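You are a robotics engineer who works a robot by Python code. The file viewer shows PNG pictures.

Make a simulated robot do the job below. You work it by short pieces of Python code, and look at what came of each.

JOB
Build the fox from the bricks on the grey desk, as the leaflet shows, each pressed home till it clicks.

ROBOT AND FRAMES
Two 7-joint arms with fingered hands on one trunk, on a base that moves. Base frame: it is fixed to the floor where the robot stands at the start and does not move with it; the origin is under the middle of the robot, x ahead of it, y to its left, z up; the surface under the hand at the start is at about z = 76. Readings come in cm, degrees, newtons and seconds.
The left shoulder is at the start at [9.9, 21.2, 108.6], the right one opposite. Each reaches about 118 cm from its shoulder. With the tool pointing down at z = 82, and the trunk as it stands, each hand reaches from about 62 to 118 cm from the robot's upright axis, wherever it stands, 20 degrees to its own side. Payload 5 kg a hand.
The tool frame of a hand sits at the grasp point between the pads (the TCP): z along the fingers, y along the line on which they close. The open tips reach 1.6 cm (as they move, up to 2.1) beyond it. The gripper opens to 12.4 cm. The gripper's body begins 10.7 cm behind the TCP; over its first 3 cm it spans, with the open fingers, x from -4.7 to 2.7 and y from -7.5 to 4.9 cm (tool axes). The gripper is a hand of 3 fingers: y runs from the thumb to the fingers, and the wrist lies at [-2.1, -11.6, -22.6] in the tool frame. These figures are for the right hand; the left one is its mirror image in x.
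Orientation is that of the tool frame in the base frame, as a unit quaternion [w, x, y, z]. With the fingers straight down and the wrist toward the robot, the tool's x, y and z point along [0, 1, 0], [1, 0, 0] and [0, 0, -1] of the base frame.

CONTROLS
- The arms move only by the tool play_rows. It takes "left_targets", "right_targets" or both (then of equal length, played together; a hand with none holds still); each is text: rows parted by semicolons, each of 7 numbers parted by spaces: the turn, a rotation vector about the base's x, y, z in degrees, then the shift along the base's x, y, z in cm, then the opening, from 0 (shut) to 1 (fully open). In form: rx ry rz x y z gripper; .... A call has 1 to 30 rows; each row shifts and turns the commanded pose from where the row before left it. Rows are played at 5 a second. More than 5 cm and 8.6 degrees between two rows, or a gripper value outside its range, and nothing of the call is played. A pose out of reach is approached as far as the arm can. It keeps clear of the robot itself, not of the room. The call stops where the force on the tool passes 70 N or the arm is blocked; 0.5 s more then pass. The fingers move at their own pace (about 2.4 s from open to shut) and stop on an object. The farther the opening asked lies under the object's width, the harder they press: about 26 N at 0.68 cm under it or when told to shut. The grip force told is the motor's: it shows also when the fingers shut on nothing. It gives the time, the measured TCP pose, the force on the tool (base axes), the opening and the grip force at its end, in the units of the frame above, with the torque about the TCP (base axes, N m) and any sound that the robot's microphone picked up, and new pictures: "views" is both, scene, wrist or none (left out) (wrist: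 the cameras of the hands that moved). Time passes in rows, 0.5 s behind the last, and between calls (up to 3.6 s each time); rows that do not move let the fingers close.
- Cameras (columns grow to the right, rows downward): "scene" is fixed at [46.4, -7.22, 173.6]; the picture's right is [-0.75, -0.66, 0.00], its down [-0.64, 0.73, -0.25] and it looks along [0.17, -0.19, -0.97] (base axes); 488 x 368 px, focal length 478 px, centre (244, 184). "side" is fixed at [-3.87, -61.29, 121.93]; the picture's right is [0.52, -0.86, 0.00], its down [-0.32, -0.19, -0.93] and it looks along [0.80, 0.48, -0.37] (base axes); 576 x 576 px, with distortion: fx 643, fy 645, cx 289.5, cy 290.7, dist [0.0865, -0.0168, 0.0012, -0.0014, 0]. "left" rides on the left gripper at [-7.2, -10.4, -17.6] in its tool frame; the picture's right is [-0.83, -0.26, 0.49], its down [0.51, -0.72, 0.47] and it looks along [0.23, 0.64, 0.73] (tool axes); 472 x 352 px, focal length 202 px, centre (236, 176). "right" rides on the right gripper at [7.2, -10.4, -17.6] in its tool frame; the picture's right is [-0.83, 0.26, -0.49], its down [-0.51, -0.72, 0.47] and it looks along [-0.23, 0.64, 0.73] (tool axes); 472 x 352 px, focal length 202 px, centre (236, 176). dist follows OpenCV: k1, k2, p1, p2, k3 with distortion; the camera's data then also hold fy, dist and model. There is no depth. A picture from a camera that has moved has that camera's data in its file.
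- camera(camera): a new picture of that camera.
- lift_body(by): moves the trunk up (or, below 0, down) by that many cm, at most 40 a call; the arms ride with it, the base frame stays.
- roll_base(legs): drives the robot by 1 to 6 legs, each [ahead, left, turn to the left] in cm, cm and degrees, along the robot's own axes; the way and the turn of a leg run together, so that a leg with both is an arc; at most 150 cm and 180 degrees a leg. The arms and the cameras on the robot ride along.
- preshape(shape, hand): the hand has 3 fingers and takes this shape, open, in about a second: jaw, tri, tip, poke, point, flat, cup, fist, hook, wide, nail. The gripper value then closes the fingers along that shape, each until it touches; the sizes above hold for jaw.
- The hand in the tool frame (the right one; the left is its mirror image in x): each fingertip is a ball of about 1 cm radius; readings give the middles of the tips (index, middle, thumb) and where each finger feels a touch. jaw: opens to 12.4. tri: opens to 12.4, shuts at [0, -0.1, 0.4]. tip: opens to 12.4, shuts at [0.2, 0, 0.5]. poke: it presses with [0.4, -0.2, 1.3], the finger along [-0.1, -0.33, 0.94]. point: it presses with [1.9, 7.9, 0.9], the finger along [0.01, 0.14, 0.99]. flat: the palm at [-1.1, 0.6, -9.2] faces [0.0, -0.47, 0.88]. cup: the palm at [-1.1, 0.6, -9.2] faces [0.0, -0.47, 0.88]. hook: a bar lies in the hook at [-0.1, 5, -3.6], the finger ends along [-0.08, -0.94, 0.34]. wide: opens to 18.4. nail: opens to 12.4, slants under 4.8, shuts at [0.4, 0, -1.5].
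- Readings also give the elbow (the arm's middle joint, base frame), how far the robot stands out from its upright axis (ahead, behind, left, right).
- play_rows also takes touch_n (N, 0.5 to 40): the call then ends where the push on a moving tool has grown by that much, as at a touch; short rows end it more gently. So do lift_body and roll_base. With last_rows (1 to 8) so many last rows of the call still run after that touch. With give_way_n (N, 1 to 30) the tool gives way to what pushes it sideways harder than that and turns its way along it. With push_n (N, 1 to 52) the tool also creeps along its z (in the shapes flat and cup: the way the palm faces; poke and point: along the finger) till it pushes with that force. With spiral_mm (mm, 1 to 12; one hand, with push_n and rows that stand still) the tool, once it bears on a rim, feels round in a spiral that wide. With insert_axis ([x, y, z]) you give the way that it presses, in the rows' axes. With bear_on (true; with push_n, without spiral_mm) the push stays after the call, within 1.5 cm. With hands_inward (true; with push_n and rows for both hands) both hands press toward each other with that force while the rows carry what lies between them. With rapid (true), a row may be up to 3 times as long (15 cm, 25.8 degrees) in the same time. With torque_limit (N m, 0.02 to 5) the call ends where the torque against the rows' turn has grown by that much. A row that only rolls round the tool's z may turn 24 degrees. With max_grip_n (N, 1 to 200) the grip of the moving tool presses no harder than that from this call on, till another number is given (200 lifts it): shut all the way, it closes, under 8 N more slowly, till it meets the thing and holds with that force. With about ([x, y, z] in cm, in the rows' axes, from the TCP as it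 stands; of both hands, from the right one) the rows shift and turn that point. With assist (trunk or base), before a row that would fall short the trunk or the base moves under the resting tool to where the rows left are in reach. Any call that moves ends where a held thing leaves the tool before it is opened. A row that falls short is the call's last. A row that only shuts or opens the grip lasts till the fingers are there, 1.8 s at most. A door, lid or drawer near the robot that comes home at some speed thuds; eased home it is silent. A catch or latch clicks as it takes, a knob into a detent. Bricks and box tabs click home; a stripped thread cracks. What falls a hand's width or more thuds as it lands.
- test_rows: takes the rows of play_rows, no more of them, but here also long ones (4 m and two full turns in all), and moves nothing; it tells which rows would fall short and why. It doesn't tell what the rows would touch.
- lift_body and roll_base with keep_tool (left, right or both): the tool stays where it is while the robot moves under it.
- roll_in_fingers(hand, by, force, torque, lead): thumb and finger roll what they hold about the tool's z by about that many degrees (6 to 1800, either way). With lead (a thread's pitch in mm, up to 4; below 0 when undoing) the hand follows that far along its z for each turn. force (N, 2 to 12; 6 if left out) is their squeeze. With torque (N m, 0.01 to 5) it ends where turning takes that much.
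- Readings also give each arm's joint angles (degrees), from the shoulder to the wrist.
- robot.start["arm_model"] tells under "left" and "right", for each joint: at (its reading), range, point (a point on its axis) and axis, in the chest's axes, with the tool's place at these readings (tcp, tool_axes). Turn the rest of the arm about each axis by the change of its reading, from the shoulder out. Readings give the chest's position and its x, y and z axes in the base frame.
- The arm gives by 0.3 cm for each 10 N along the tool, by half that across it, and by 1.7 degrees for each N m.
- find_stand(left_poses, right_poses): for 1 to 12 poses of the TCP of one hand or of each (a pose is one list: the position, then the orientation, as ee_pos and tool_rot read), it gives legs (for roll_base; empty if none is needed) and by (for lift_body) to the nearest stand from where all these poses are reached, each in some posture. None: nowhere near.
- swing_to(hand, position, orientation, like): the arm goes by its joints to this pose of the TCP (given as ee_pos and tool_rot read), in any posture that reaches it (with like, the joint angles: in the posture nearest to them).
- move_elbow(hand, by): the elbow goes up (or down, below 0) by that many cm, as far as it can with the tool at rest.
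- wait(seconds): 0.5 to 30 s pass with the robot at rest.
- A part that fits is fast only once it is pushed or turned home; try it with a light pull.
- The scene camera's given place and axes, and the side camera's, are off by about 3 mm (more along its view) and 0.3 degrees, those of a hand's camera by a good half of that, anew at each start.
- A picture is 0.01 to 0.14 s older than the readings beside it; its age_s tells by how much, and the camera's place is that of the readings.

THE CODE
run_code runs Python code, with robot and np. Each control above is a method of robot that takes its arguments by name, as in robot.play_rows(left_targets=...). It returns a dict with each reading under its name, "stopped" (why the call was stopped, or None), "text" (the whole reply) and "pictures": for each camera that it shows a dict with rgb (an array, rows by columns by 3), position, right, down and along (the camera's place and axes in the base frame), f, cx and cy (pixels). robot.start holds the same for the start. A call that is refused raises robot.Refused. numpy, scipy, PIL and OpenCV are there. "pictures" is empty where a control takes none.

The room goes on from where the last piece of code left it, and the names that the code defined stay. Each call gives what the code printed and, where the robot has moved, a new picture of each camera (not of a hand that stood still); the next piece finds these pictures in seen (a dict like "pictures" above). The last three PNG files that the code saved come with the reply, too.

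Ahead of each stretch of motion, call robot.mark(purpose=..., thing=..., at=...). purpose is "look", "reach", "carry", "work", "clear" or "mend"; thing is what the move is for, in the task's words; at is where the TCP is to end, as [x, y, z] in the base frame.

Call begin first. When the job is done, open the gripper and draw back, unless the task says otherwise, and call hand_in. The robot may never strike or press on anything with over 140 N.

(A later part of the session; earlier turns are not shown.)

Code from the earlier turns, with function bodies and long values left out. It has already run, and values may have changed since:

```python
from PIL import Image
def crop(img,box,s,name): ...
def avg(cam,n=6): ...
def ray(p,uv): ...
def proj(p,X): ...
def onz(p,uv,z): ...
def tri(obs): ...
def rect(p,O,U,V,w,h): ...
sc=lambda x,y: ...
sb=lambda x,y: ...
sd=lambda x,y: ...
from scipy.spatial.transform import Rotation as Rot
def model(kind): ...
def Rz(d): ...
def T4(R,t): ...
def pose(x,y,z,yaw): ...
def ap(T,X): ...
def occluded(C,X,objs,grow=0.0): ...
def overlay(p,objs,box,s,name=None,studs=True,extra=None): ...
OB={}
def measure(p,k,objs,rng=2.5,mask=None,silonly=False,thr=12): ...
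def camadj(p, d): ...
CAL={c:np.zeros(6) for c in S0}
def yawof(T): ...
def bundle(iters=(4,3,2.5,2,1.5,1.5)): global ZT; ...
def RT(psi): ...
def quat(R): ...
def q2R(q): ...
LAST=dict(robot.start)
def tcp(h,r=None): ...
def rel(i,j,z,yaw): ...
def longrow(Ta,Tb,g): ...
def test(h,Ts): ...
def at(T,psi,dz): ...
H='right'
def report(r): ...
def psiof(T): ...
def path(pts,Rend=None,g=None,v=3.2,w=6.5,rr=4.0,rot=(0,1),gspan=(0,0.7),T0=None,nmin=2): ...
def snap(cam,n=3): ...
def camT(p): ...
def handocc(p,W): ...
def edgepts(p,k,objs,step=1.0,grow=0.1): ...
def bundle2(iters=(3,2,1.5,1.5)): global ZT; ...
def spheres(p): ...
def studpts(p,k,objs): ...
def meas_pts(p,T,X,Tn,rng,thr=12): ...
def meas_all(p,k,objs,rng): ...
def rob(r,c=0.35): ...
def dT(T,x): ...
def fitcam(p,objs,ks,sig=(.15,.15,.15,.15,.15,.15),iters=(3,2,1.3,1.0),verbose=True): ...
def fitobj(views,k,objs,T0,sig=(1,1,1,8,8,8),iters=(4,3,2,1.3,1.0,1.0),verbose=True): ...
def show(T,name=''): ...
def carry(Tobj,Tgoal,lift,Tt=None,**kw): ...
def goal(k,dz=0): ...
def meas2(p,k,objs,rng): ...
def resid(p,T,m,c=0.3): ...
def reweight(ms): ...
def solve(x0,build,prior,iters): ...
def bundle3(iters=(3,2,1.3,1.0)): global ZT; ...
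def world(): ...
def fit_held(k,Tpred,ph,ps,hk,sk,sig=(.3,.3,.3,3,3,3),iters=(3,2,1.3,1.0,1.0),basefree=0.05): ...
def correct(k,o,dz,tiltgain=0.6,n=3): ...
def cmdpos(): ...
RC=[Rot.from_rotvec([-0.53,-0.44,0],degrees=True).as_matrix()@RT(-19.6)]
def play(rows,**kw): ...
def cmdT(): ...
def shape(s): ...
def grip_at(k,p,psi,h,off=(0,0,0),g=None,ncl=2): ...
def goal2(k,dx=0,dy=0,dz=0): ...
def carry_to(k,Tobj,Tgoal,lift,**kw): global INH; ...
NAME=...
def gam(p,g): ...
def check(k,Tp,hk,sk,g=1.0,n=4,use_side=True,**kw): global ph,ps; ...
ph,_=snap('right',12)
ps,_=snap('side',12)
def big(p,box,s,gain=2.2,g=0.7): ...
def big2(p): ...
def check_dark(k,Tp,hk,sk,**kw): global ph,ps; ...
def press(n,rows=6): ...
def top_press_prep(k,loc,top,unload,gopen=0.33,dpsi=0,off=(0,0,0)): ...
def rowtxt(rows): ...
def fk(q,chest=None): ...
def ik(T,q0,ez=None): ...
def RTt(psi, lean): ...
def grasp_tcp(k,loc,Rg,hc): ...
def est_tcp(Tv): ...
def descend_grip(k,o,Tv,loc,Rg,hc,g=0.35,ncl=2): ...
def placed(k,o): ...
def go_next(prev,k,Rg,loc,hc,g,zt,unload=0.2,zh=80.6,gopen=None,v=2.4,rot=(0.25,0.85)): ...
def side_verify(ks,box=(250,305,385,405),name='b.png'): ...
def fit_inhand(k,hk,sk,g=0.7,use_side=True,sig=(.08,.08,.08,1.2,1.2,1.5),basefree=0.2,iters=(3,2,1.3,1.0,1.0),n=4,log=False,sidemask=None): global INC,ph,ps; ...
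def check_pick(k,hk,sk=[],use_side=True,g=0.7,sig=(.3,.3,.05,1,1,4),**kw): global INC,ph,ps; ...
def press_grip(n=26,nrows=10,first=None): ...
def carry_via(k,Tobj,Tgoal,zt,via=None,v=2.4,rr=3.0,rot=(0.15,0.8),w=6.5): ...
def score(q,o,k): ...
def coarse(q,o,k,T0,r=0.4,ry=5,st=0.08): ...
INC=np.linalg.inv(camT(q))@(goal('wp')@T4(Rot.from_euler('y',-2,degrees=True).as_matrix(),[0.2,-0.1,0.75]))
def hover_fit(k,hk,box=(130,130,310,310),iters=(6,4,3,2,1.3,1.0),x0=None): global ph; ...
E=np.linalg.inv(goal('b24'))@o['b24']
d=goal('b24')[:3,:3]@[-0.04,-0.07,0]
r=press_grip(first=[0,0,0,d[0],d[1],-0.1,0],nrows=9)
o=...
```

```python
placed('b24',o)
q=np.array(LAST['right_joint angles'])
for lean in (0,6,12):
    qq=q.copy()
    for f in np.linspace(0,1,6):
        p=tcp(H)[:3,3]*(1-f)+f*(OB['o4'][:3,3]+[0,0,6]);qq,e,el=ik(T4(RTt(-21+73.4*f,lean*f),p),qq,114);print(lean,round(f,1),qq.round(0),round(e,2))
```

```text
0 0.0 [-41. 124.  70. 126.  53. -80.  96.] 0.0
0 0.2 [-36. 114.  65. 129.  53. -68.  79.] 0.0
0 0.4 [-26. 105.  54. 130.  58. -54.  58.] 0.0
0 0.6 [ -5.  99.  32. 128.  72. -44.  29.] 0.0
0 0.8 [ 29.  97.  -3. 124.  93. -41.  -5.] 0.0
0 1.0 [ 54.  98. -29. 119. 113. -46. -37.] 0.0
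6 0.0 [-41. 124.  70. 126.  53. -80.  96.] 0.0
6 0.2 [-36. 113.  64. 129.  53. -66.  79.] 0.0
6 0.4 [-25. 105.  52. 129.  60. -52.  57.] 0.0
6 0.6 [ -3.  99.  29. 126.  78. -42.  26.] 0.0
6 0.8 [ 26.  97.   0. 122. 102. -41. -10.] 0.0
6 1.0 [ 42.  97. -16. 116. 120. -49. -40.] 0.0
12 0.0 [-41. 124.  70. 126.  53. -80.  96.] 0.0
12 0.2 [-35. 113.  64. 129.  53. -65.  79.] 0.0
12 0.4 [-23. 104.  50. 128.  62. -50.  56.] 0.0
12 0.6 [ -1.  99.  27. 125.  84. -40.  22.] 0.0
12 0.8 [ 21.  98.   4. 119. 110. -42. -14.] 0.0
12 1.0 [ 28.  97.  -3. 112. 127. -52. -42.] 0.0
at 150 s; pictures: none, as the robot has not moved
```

```python
RC[0]=Rot.from_rotvec([-0.3,-0.25,0],degrees=True).as_matrix()@RT(-21.3)
Rg=RTt(yawof(OB['o4'])+90,10)
r=go_next('b24','o4',Rg,(-0.15,0),1.42,0.37,86.3,gopen=0.58,unload=0.25,v=2.6,rot=(0.18,0.85))
o,Tv=hover_fit('o4',[],box=(100,130,330,330),iters=(3,2,1.3,1.0))
```

```text
every row is in reach 23
t 151.6 stop None pos [ 69.83 -22.38  82.68] psi -21.2 tilt [-0.31 -0.35] F [0.3, 0.4, -0.1] Tq [-0.01, -0.03, 0.02] w 7.17 gf 0.0 tips [[-0.07, 4.6, 0.48], [-1.28, -0.51, -5.87], [0.0, -4.8, 0.33]]
   right joints allow a turn about the tool's z of: [80.0, -250.0]
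t 156.4 stop None pos [ 57.03 -42.37  80.46] psi 52.4 tilt [6.29 7.8 ] F [0.0, 0.1, -0.1] Tq [0.03, 0.01, 0.01] w 4.69 gf 0.1 tips [[0.13, 3.21, 0.5], [-1.34, -0.38, -5.66], [0.0, -3.42, 0.34]]
   right joints allow a turn about the tool's z of: [180.0, -160.0]
[-34.3, 89.5, 61.8, 113.2, 116.6, -56.0, -37.2] [12.73, -69.34, 108.51]
camera-derived tcp [ 56.89 -42.44  80.48]
[-0.1   0.04  0.11  0.14  0.04  0.04 -0.01  0.04 -0.    0.    0.    0.  ] {(0, 'o4'): (131, 0.13)}
vision tcp [ 57.04 -42.51  80.48]
at 156 s; pictures: scene, right, side, a.png
```

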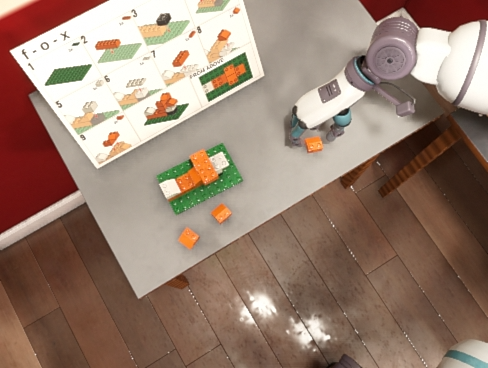

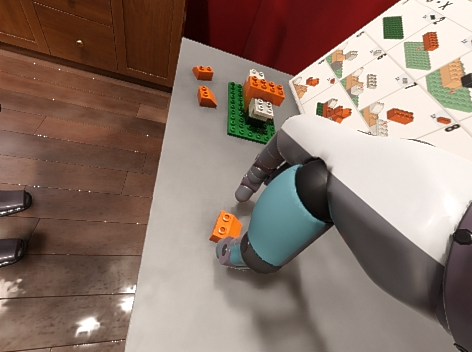

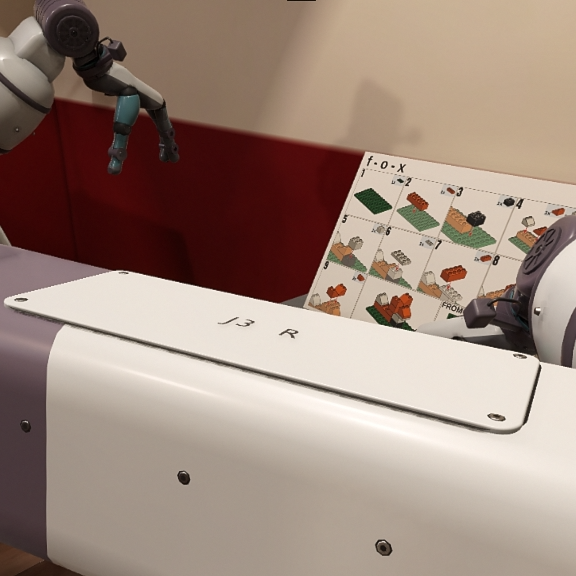

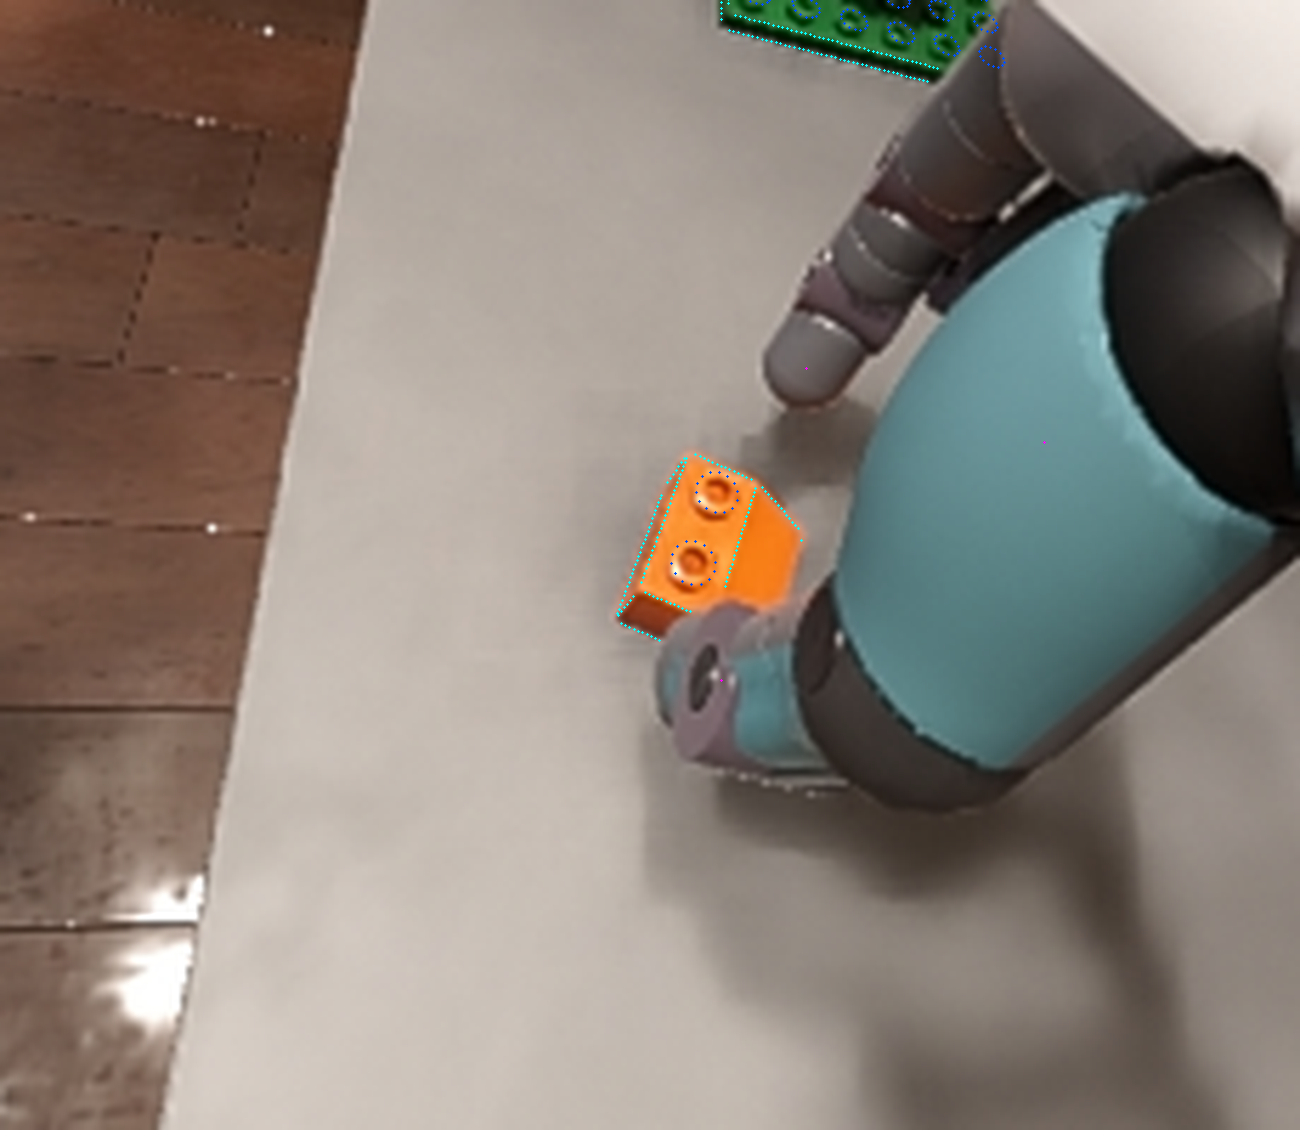

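```python
o,Tv=hover_fit('o4',['base','o2','o3','b24'],box=(100,50,330,280),iters=(2,1.3,1.0))
r=descend_grip('o4',o,Tv,(-0.15,0),Rg,1.45,g=0.35)
o=check_pick('o4',['base','o2','o3','b24'],[],use_side=False,basefree=0.1,iters=(2.5,2,1.3,1.0,1.0))
```

```text
camera-derived tcp [ 56.89 -42.44  80.48]
[ 0.06 -0.06 -0.43  0.14  0.    0.02 -0.02  0.15  0.03 -0.08 -0.02 -0.07] {(0, 'o4'): (84, 0.25), (0, 'base'): (174, 0.2), (0, 'o2'): (57, 0.12), (0, 'o3'): (83, 0.16), (0, 'b24'): (104, 0.23)}
vision tcp [ 57.06 -42.51  80.53]
down by [ 0.14 -0.01 -2.71]
every row is in reach
t 159.3 stop None pos [ 57.19 -42.32  77.76] psi 52.3 tilt [6.15 7.72] F [0.6, 1.1, 0.3] Tq [0.0, 0.01, 0.01] w 2.66 gf 26.2 tips [[0.22, 2.28, 0.52], [-1.22, -0.39, -6.81], [0.0, -2.36, 0.3]]
   right joints allow a turn about the tool's z of: [180.0, -160.0]
[[0.1, 1.69, 0.48], None, [0.02, -1.49, 0.23]]
held d [ 0.26  0.12  0.    0.09 -0.29 -5.44] sd [0.06 0.06 0.05 0.75 0.72 0.85] cam [ 0.19 -0.06  0.04  0.02  0.15  0.03] base [-0.05 -0.03 -0.05]
{(0, 'o4'): (75, 0.35), (0, 'base'): (188, 0.17), (0, 'o2'): (58, 0.13), (0, 'o3'): (83, 0.14), (0, 'b24'): (121, 0.21)}
held in its seat frame: [20.   -4.48 -5.09] yaw 67.1 tilt(own x,y) [ 0.3 -0.2]
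world [ 57.39 -42.35  76.03] yaw -43.5 tilt(own x,y) [ 0.3 -0.2]
moved by [0.13 0.25 0.03] yaw -5.4 tilt(own x,y) [ 0.3 -0.2]
at 159 s; pictures: scene, right, side, a.png
```

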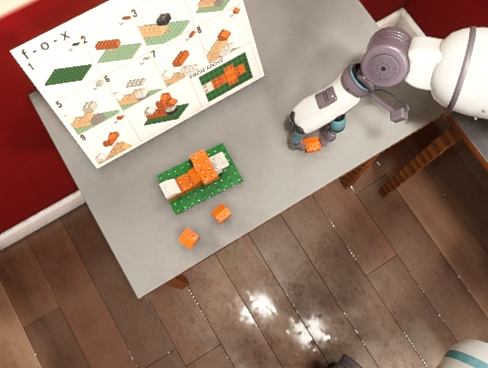

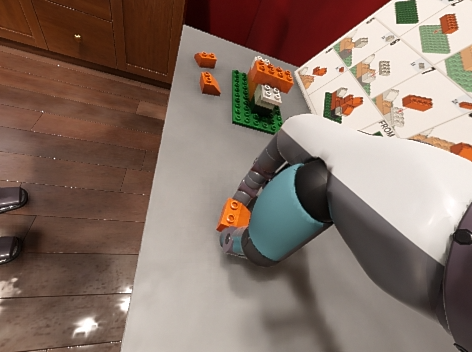

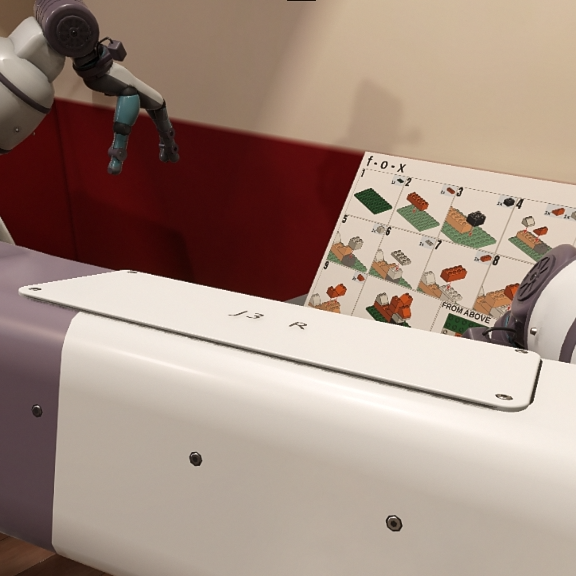

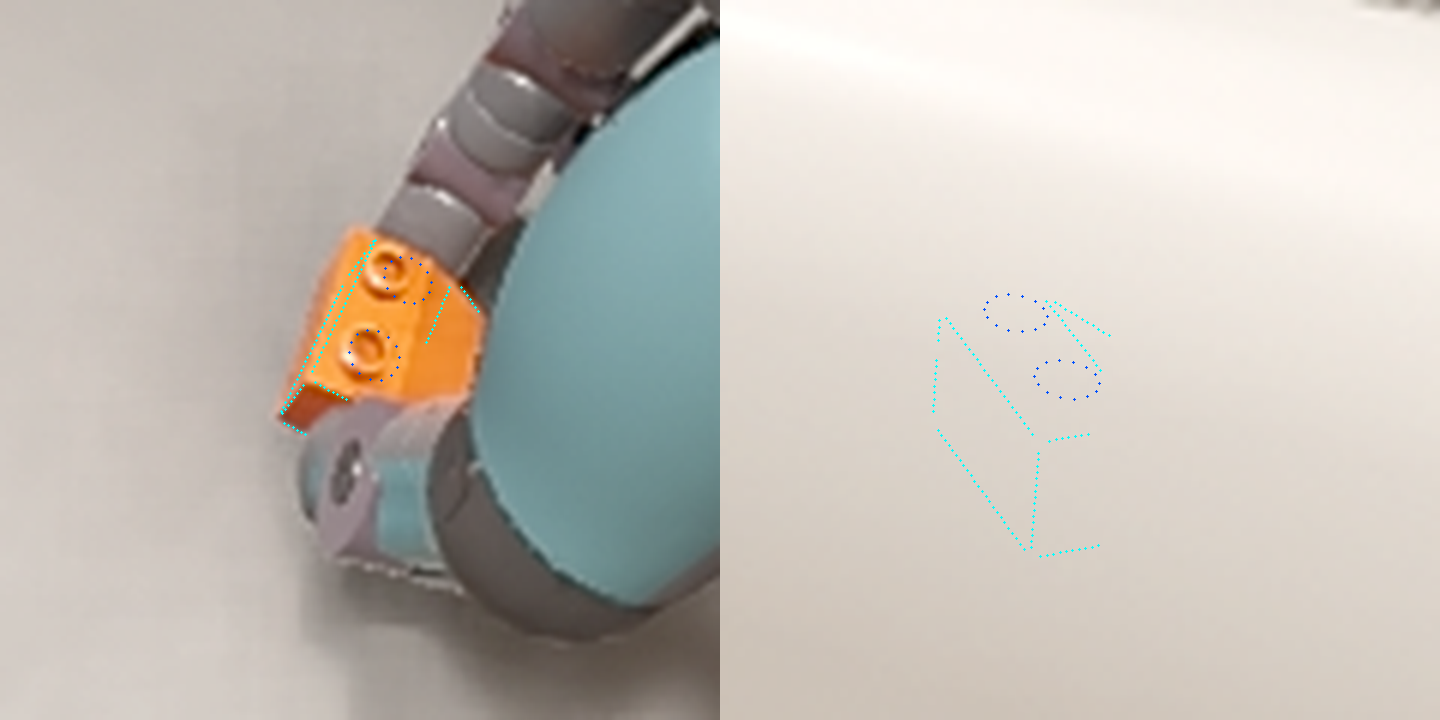

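```python
def check_pick(k,hk,sk=[],use_side=False,g=0.7,sig=(.15,.15,.05,1,1,2),basefree=0.1):
    global ph,ps,INC
    ph,_=snap('right');ps,_=snap('side');ps['tcp']=ph['tcp'];ph,ps=gam(ph,g),gam(ps,g)
    o,B=fit_held(None,None,ph,None,hk,[],basefree=basefree,iters=(3,2,1.3,1.0));OB['base']=o['base']
    q=B[0][0];Tc=coarse(q,o,k,dT(OB[k],np.array([0,0,0.03,0,0,0])),r=0.4,ry=6)
    p2=dict(q);p2['cam']='fixed';CAL['fixed']=np.zeros(6)
    o,B=fit_held(k,Tc,p2,ps if use_side else None,hk,sk,sig=sig,basefree=basefree,iters=(1.3,1.3,1.0));del CAL['fixed']
    show(np.linalg.inv(OB[k])@o[k],'moved by');INC=np.linalg.inv(camT(B[0][0]))@o[k]
    overlay(B[0][0],o,(170,160,290,280),6,'a.png')
    return o
o=check_pick('o4',['base','o2','o3','b24'])
```

```text
held d [0. 0. 0. 0. 0. 0.] sd [0.3 0.3 0.3 3.  3.  3. ] cam [ 0.19 -0.06  0.05  0.02  0.15  0.03] base [-0.01 -0.    0.03]
{(0, 'base'): (189, 0.16), (0, 'o2'): (57, 0.14), (0, 'o3'): (83, 0.14), (0, 'b24'): (120, 0.2)}
coarse [-0.16  0.4   2.  ] 7.5
held d [ 0.07  0.01  0.01 -0.32 -0.78  0.62] sd [0.05 0.05 0.05 0.66 0.56 0.63] cam [-0.01 -0.    0.01  0.01  0.02 -0.  ] base [ 0.    0.   -0.03]
{(0, 'o4'): (112, 0.15), (0, 'base'): (189, 0.15), (0, 'o2'): (58, 0.13), (0, 'o3'): (83, 0.15), (0, 'b24'): (120, 0.2)}
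held in its seat frame: [19.74 -4.65 -5.08] yaw 75.1 tilt(own x,y) [ 0.2 -0.8]
world [ 57.31 -42.04  76.03] yaw -35.4 tilt(own x,y) [ 0.2 -0.8]
moved by [-0.12  0.45  0.04] yaw 2.6 tilt(own x,y) [ 0.2 -0.8]
at 159 s; pictures: a.png
```

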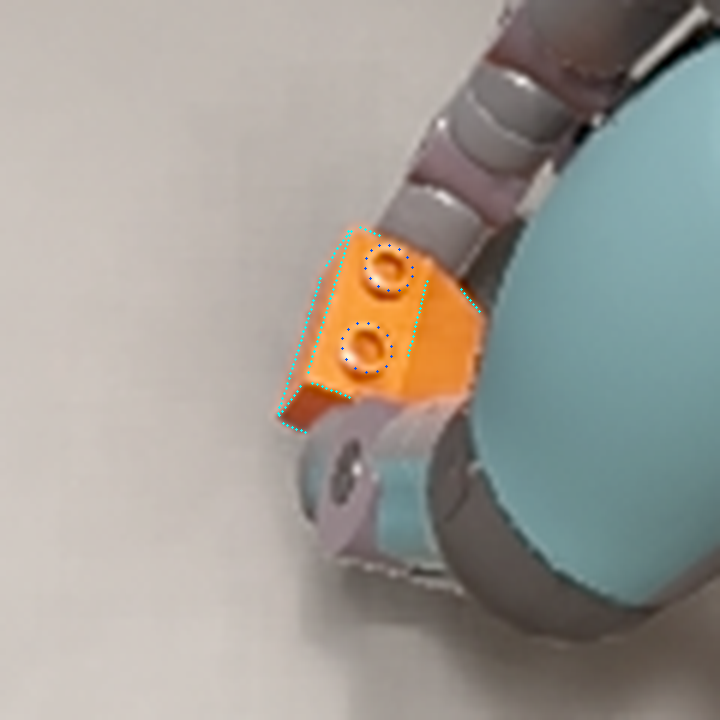

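```python
Tt=tcp(H).copy();print(np.linalg.inv(o['o4'])@np.r_[ap(Tt,[0.06,0.1,0.36]),1])
r=carry_via('o4',o['o4'],goal2('o4',0.55,0,0.8),85.0,via=(1.5,0),v=2.4,rot=(0.1,0.75))
o=fit_inhand('o4',['base','b26','ws','b24','o2','o3'],[],use_side=False)
```

```text
[-0.03488335 -0.18949865  1.3845378   1.        ]
every row is in reach 24
t 164.6 stop None pos [ 68.11 -25.55  83.89] psi -22.8 tilt [10.12 -4.02] F [-0.3, 0.4, -0.6] Tq [0.02, -0.01, 0.0] w 2.66 gf 26.1 tips [[0.22, 2.28, 0.52], [-1.19, -0.3, -7.05], [0.02, -2.18, 0.33]]
   right joints allow a turn about the tool's z of: [90.0, -250.0]
[-40.3, 113.1, 69.8, 129.7, 51.2, -70.8, 98.1] [31.44, -63.86, 112.65]
in hand d [ 0.01  0.06 -0.01  0.41  0.33 -1.58] sd [0.04 0.03 0.07 0.69 0.8  0.57] cam [ 0.12  0.11 -0.06  0.07  0.02  0.12] base [ 0.06 -0.06 -0.15]
{(0, 'o4'): (100, 0.14), (0, 'base'): (585, 0.16), (0, 'b26'): (195, 0.13), (0, 'ws'): (158, 0.13), (0, 'b24'): (273, 0.14), (0, 'o2'): (256, 0.14), (0, 'o3'): (207, 0.19)}
held in its seat frame: [ 0.43 -0.19  1.03] yaw -1.2 tilt(own x,y) [-0.4  0.7]
at 165 s; pictures: scene, right, side, a.png
```

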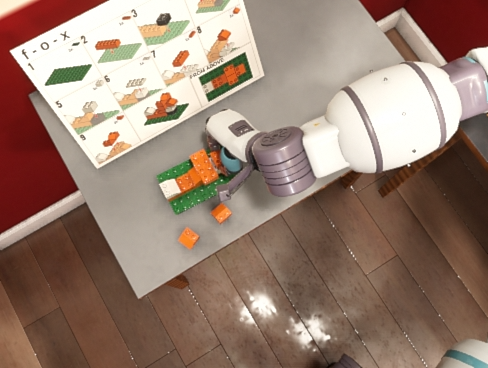

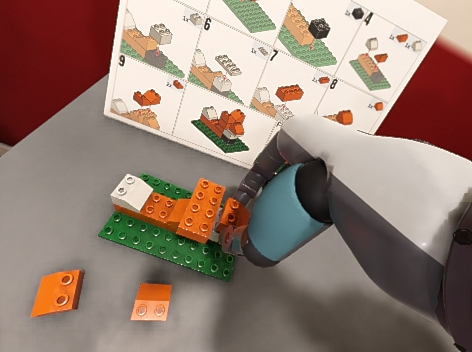

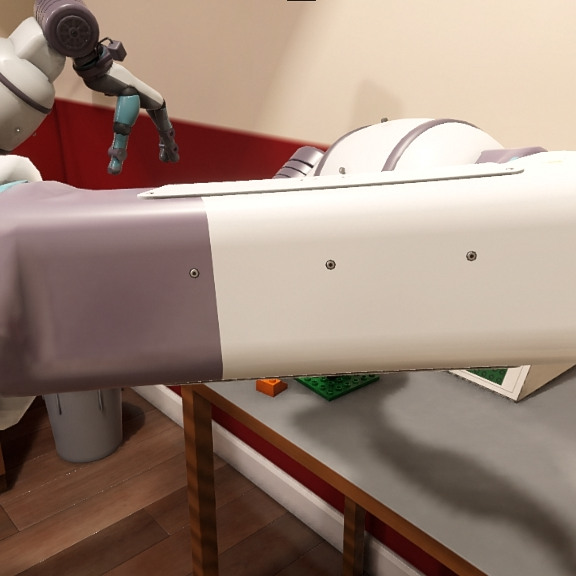

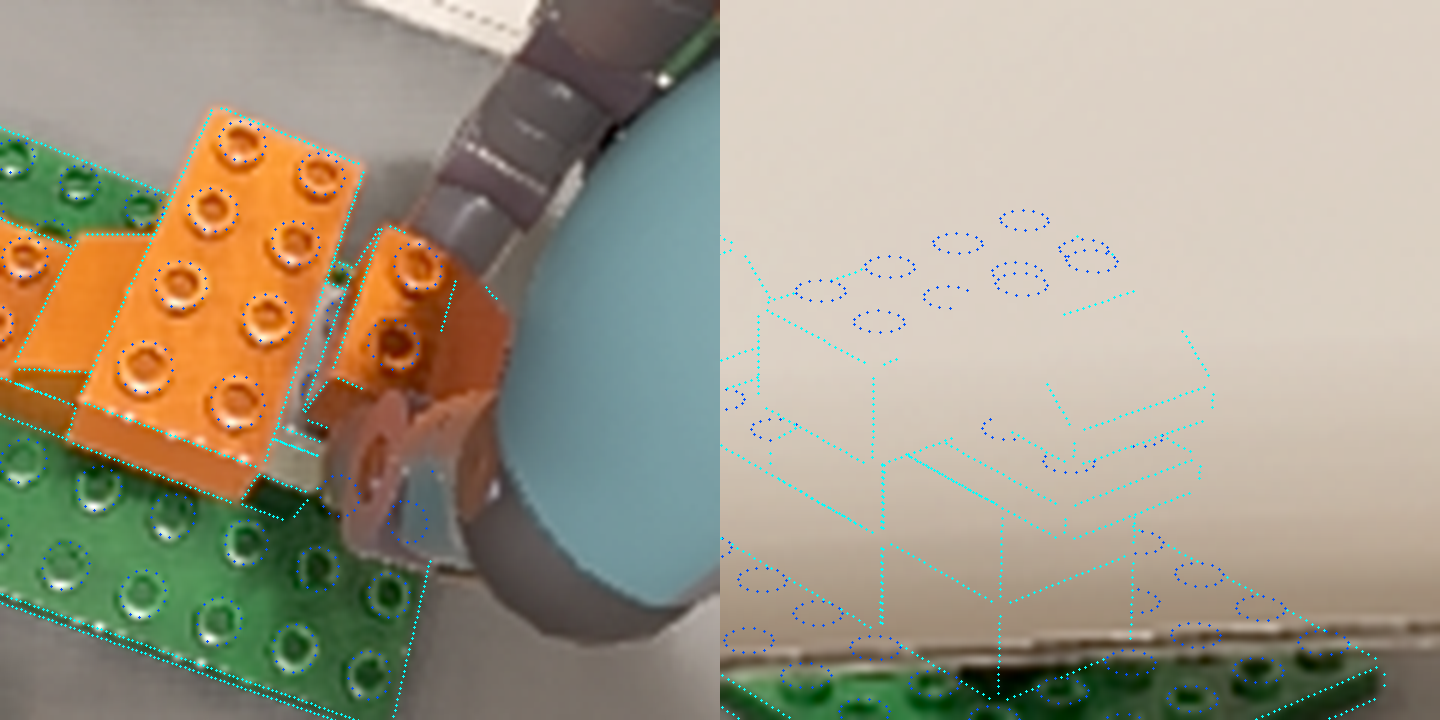

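```python
o2_=dict(o);o2_['o4']=o['o4'].copy();o2_['o4'][:3,3]-=goal('o4')[:3,0]*0.03
rows=correct('o4',o2_,0.43,tiltgain=0.3)
robot.mark(purpose='work',thing=NAME['o4'],at=[float(v) for v in goal('o4')[:3,3]+[0,0,1.7]])
r=play(rows)
o=fit_inhand('o4',['base','b26','ws','b24','o2','o3'],[],use_side=False,sig=(.06,.06,.05,1,1,1.5))
```

```text
correction [-0.24 -0.05  1.19] [ 0.31  0.31 -0.6 ]
t 165.5 stop None pos [ 68.41 -25.36  83.28] psi -21.7 tilt [ 9.83 -3.45] F [-1.4, -0.1, 0.5] Tq [0.02, 0.02, 0.0] w 2.66 gf 26.4 tips [[0.22, 2.28, 0.52], [-1.19, -0.3, -7.05], [0.15, -2.26, 0.3]]
   right joints allow a turn about the tool's z of: [90.0, -250.0]
in hand d [-0.02  0.02 -0.    0.06  0.19  0.71] sd [0.03 0.03 0.05 0.74 0.77 0.63] cam [ 0.11  0.02 -0.14  0.15 -0.04  0.07] base [0.02 0.01 0.08]
{(0, 'o4'): (62, 0.13), (0, 'base'): (588, 0.18), (0, 'b26'): (201, 0.16), (0, 'ws'): (160, 0.13), (0, 'b24'): (275, 0.14), (0, 'o2'): (266, 0.16), (0, 'o3'): (178, 0.24)}
held in its seat frame: [ 0.1  -0.04  0.34] yaw 0.5 tilt(own x,y) [-0.9  0.3]
at 166 s; pictures: scene, right, side, a.png
```

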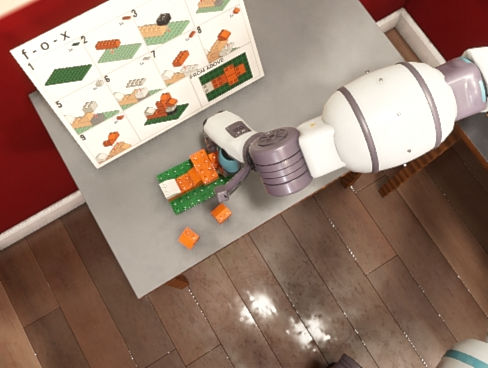

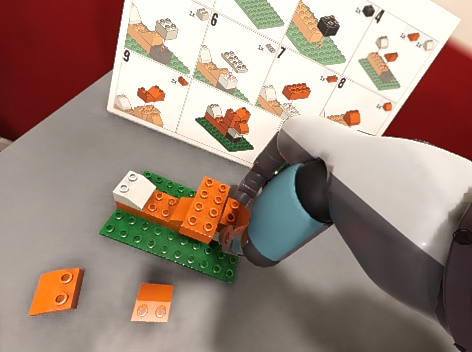

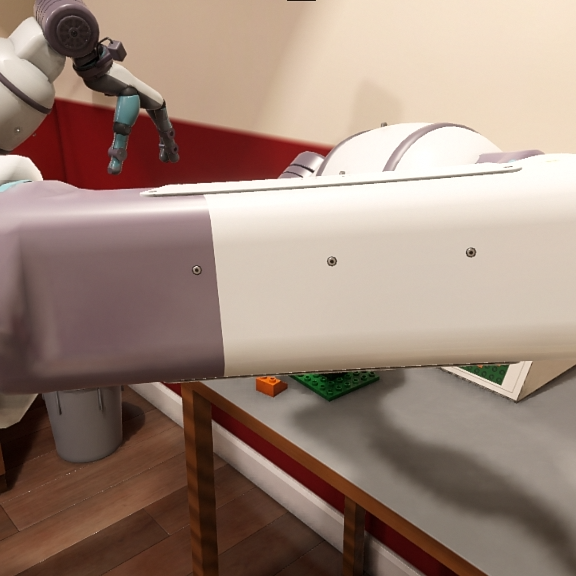

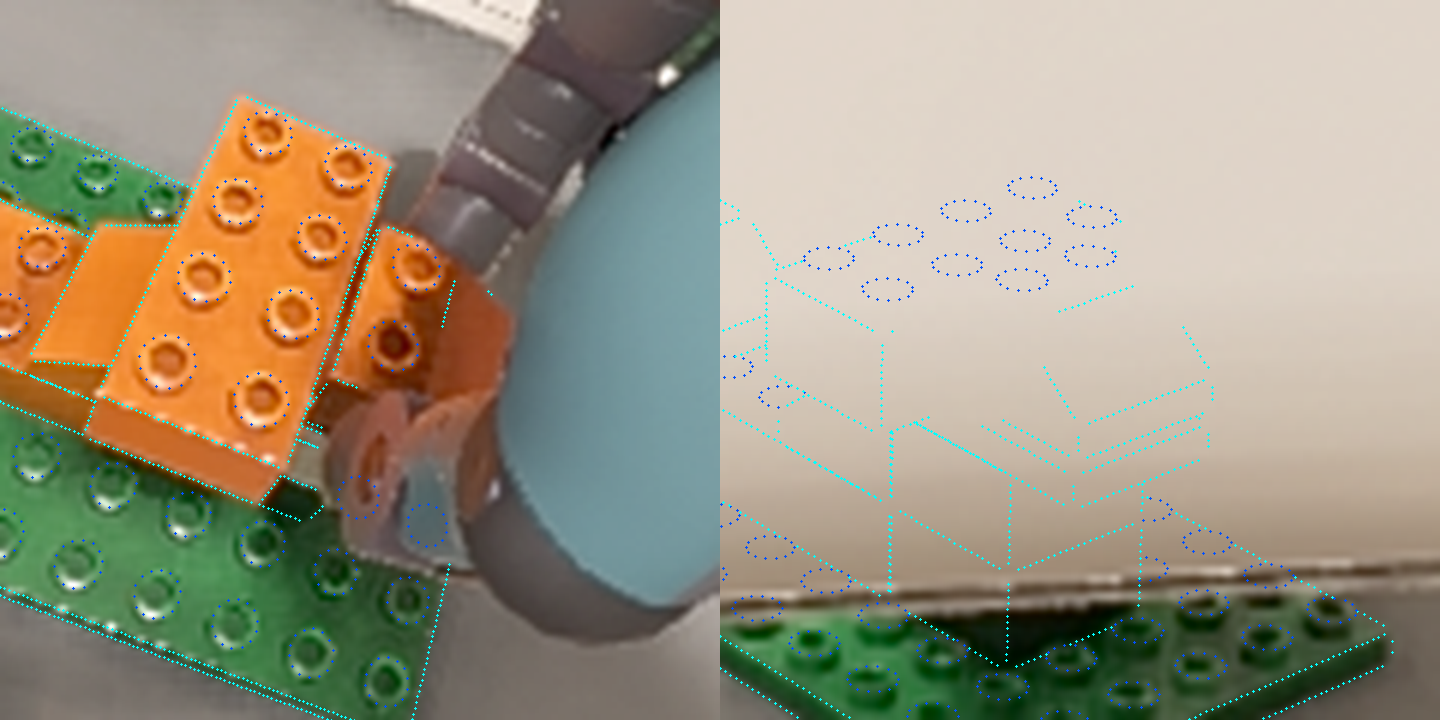

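```python
d=goal('o4')[:3,:3]@[-0.09,0.02,0]
r=play([[0,0,-0.3,d[0],d[1],0,0],[0,0,0,0,0,-0.1,0]]+[[0,0,0,0,0,-0.2,0]]*9,touch_n=25);print(r.get('right_touch'),cmdpos())
o=fit_inhand('o4',['base','b26','ws','b24','o2','o3'],[],use_side=False,sig=(.1,.1,.1,2,2,2))
```

```text
t 168.1 stop stopped in row 10 (right hand): the force on the tool changed by as much as was asked; the commanded pose now lies on the row's line, as far along as the tool got pos [ 68.54 -25.44  82.96] psi -21.7 tilt [ 9.93 -4.22] F [0.8, 0.1, 6.5] Tq [0.01, 0.02, -0.01] w 2.8 gf 26.2 tips [[0.19, 2.23, 0.41], [-1.19, -0.3, -7.05], [-0.01, -2.25, 0.25]]
   right joints allow a turn about the tool's z of: [90.0, -250.0]
   stopped in row 10 (right hand): the force on the tool changed by as much as was asked; the commanded pose now lies on the row's line, as far along as the tool got
[[0.2, 1.59, 0.42], None, [0.04, -1.56, 0.34]] [ 68.47703334 -25.39842089  82.87111995]
in hand d [-0.07  0.02  0.02  1.14 -0.5   0.72] sd [0.05 0.05 0.08 1.21 0.95 0.68] cam [ 0.18  0.01 -0.06  0.07 -0.06 -0.05] base [ 0.03 -0.   -0.05]
{(0, 'o4'): (80, 0.14), (0, 'base'): (606, 0.13), (0, 'b26'): (208, 0.18), (0, 'ws'): (162, 0.1), (0, 'b24'): (270, 0.17), (0, 'o2'): (267, 0.21), (0, 'o3'): (213, 0.24)}
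held in its seat frame: [ 0.01 -0.04  0.28] yaw 1.3 tilt(own x,y) [-0.2  1.8]
at 168 s; pictures: scene, side, a.png
```

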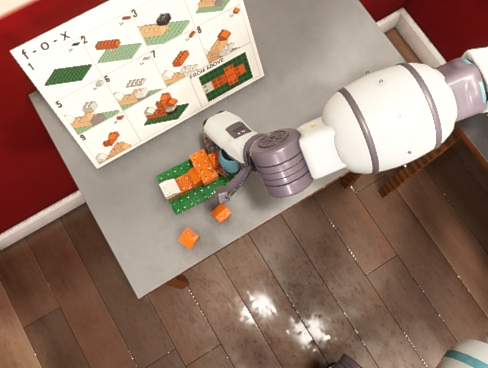

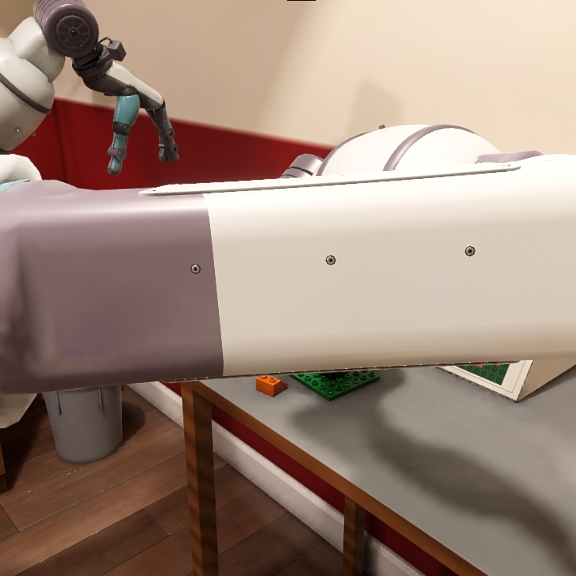

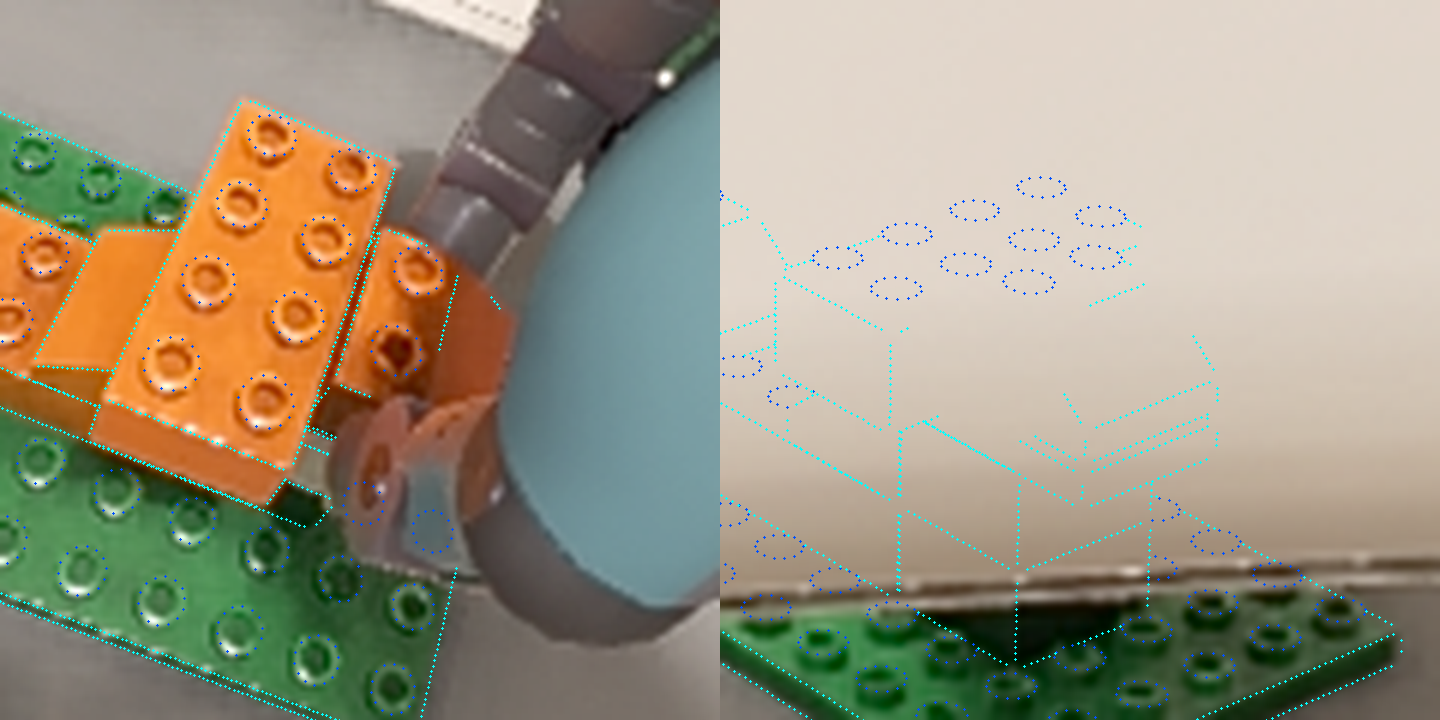

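```python
r=play([[0,0,0,0,0,-0.22,0]]*9,touch_n=27);print(r.get('right_touch'),cmdpos())
o=fit_inhand('o4',['base','b26','ws','b24','o2','o3'],[],use_side=False,sig=(.1,.1,.1,2,2,2))
```

```text
t 170.3 stop stopped in row 9 (right hand): the force on the tool changed by as much as was asked; the commanded pose now lies on the row's line, as far along as the tool got pos [ 68.73 -25.41  82.96] psi -21.9 tilt [ 9.83 -3.89] F [1.9, 0.7, 3.2] Tq [-0.03, -0.02, -0.02] w 2.85 gf 25.7 tips [[0.19, 2.23, 0.41], [-1.19, -0.3, -7.05], [-0.01, -2.25, 0.25]]
   right joints allow a turn about the tool's z of: [90.0, -250.0]
   stopped in row 9 (right hand): the force on the tool changed by as much as was asked; the commanded pose now lies on the row's line, as far along as the tool got
[[0.24, 1.61, 0.45], None, [0.02, -1.58, 0.29]] [ 68.46648622 -25.40291973  82.86778722]
in hand d [-0.02 -0.02  0.03  0.08  0.03  0.25] sd [0.06 0.06 0.08 1.4  1.21 0.98] cam [-0.06  0.13  0.01  0.16 -0.1   0.  ] base [-0.12 -0.06  0.43]
{(0, 'o4'): (56, 0.2), (0, 'base'): (598, 0.17), (0, 'b26'): (201, 0.18), (0, 'ws'): (163, 0.12), (0, 'b24'): (277, 0.17), (0, 'o2'): (271, 0.17), (0, 'o3'): (183, 0.23)}
held in its seat frame: [-0.08  0.05  0.03] yaw 0.8 tilt(own x,y) [-0.6  1.8]
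at 170 s; pictures: scene, side, a.png
```

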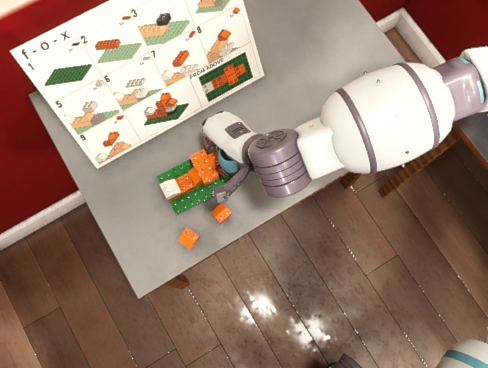

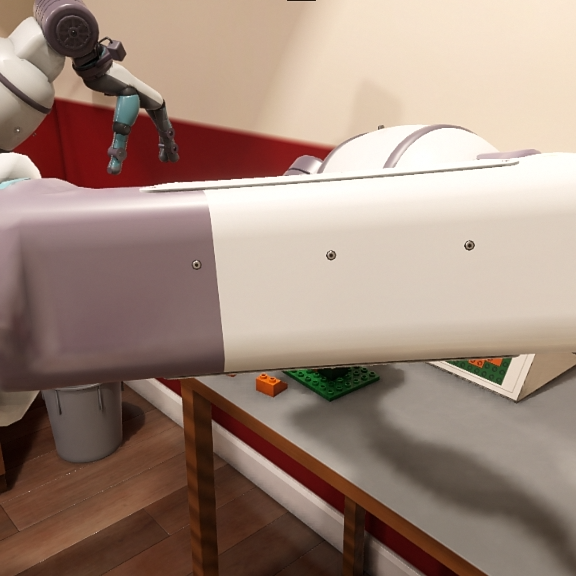

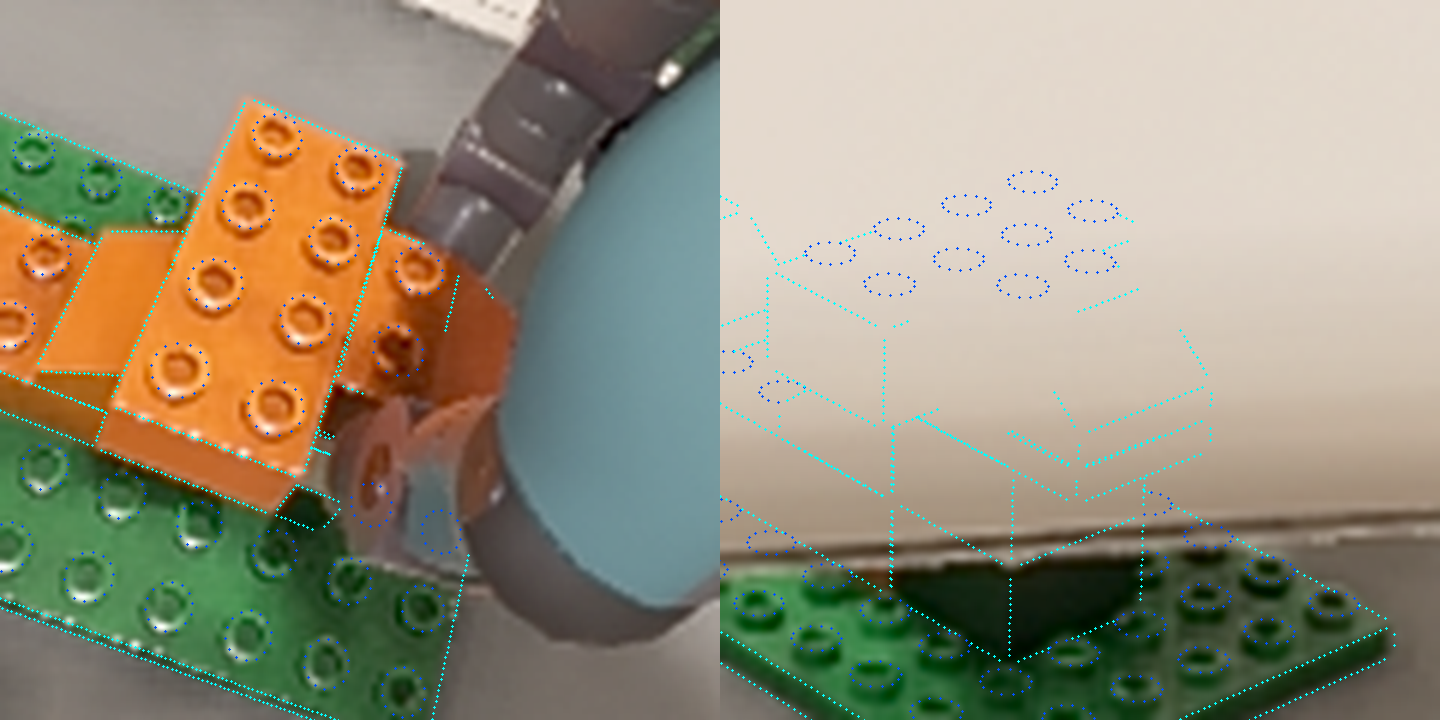

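```python
ph,_=snap('right',10)
o,B=fit_held('o4',goal('o4',0.2),gam(ph,0.7),None,['base','b26','ws','b24','o2','o3','o1'],[],sig=(.04,.04,.2,2,2,1),iters=(1.3,1.3,1.0),basefree=0.1)
a=overlay(B[0][0],{},(200,185,265,250),11);b=overlay(B[0][0],o,(200,185,265,250),11)
Image.fromarray(np.hstack([a,b])).save('a.png')
```

```text
held d [-0.    0.01 -0.05 -0.33  0.59  0.21] sd [0.04 0.04 0.09 1.06 1.02 0.73] cam [-0.07  0.14  0.01  0.17 -0.09  0.01] base [-0.  0. -0.]
{(0, 'o4'): (57, 0.13), (0, 'base'): (584, 0.17), (0, 'b26'): (200, 0.17), (0, 'ws'): (162, 0.08), (0, 'b24'): (278, 0.18), (0, 'o2'): (268, 0.19), (0, 'o3'): (183, 0.2), (0, 'o1'): (52, 0.15)}
held in its seat frame: [-0.01 -0.    0.15] yaw 0.2 tilt(own x,y) [-0.4 -0.5]
world [ 68.62 -25.31  81.27] yaw -110.0 tilt(own x,y) [-0.4 -0.5]
at 170 s; pictures: a.png
```

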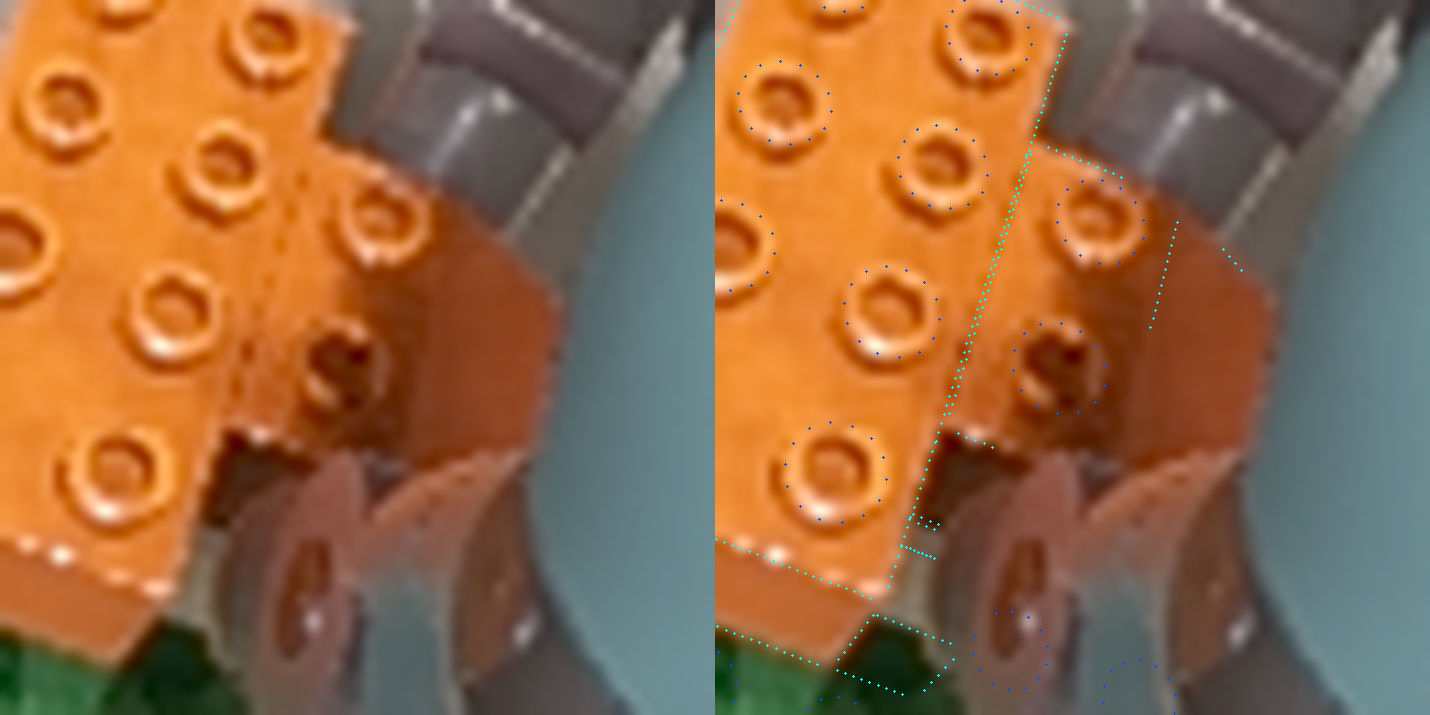

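```python
OB['base']=o['base'];INC=np.linalg.inv(camT(B[0][0]))@o['o4']
r=play([[0,0,0,0,0,-0.22,0]]*9,touch_n=28);print(r.get('right_touch'),cmdpos())
o=fit_inhand('o4',['base','b26','ws','b24','o2','o3'],[],use_side=False,sig=(.1,.1,.1,2,2,2))
```

```text
t 172.9 stop stopped in row 9 (right hand): the force on the tool changed by as much as was asked; the commanded pose now lies on the row's line, as far along as the tool got pos [ 68.67 -25.62  82.58] psi -22.1 tilt [10.01 -4.19] F [2.0, -0.4, 7.4] Tq [0.0, -0.04, -0.03] w 2.87 gf 25.8 tips [[0.19, 2.23, 0.41], [-1.19, -0.3, -7.05], [-0.01, -2.25, 0.25]]
   right joints allow a turn about the tool's z of: [90.0, -250.0]
   heard: click
   stopped in row 9 (right hand): the force on the tool changed by as much as was asked; the commanded pose now lies on the row's line, as far along as the tool got
[[0.22, 1.58, 0.39], None, [0.04, -1.58, 0.27]] [ 68.47796598 -25.39718124  82.3050152 ]
in hand d [ 0.03  0.01  0.03  0.2  -0.41 -1.66] sd [0.06 0.06 0.08 1.38 1.17 0.84] cam [ 0.11 -0.01 -0.04  0.18 -0.07  0.02] base [ 0.04 -0.06  0.23]
{(0, 'o4'): (74, 0.28), (0, 'base'): (601, 0.14), (0, 'b26'): (218, 0.19), (0, 'ws'): (165, 0.13), (0, 'b24'): (281, 0.18), (0, 'o2'): (278, 0.16), (0, 'o3'): (188, 0.24)}
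held in its seat frame: [-0.01  0.01 -0.06] yaw -1.7 tilt(own x,y) [-0.1  0.1]
at 173 s; pictures: scene, side, a.png
```

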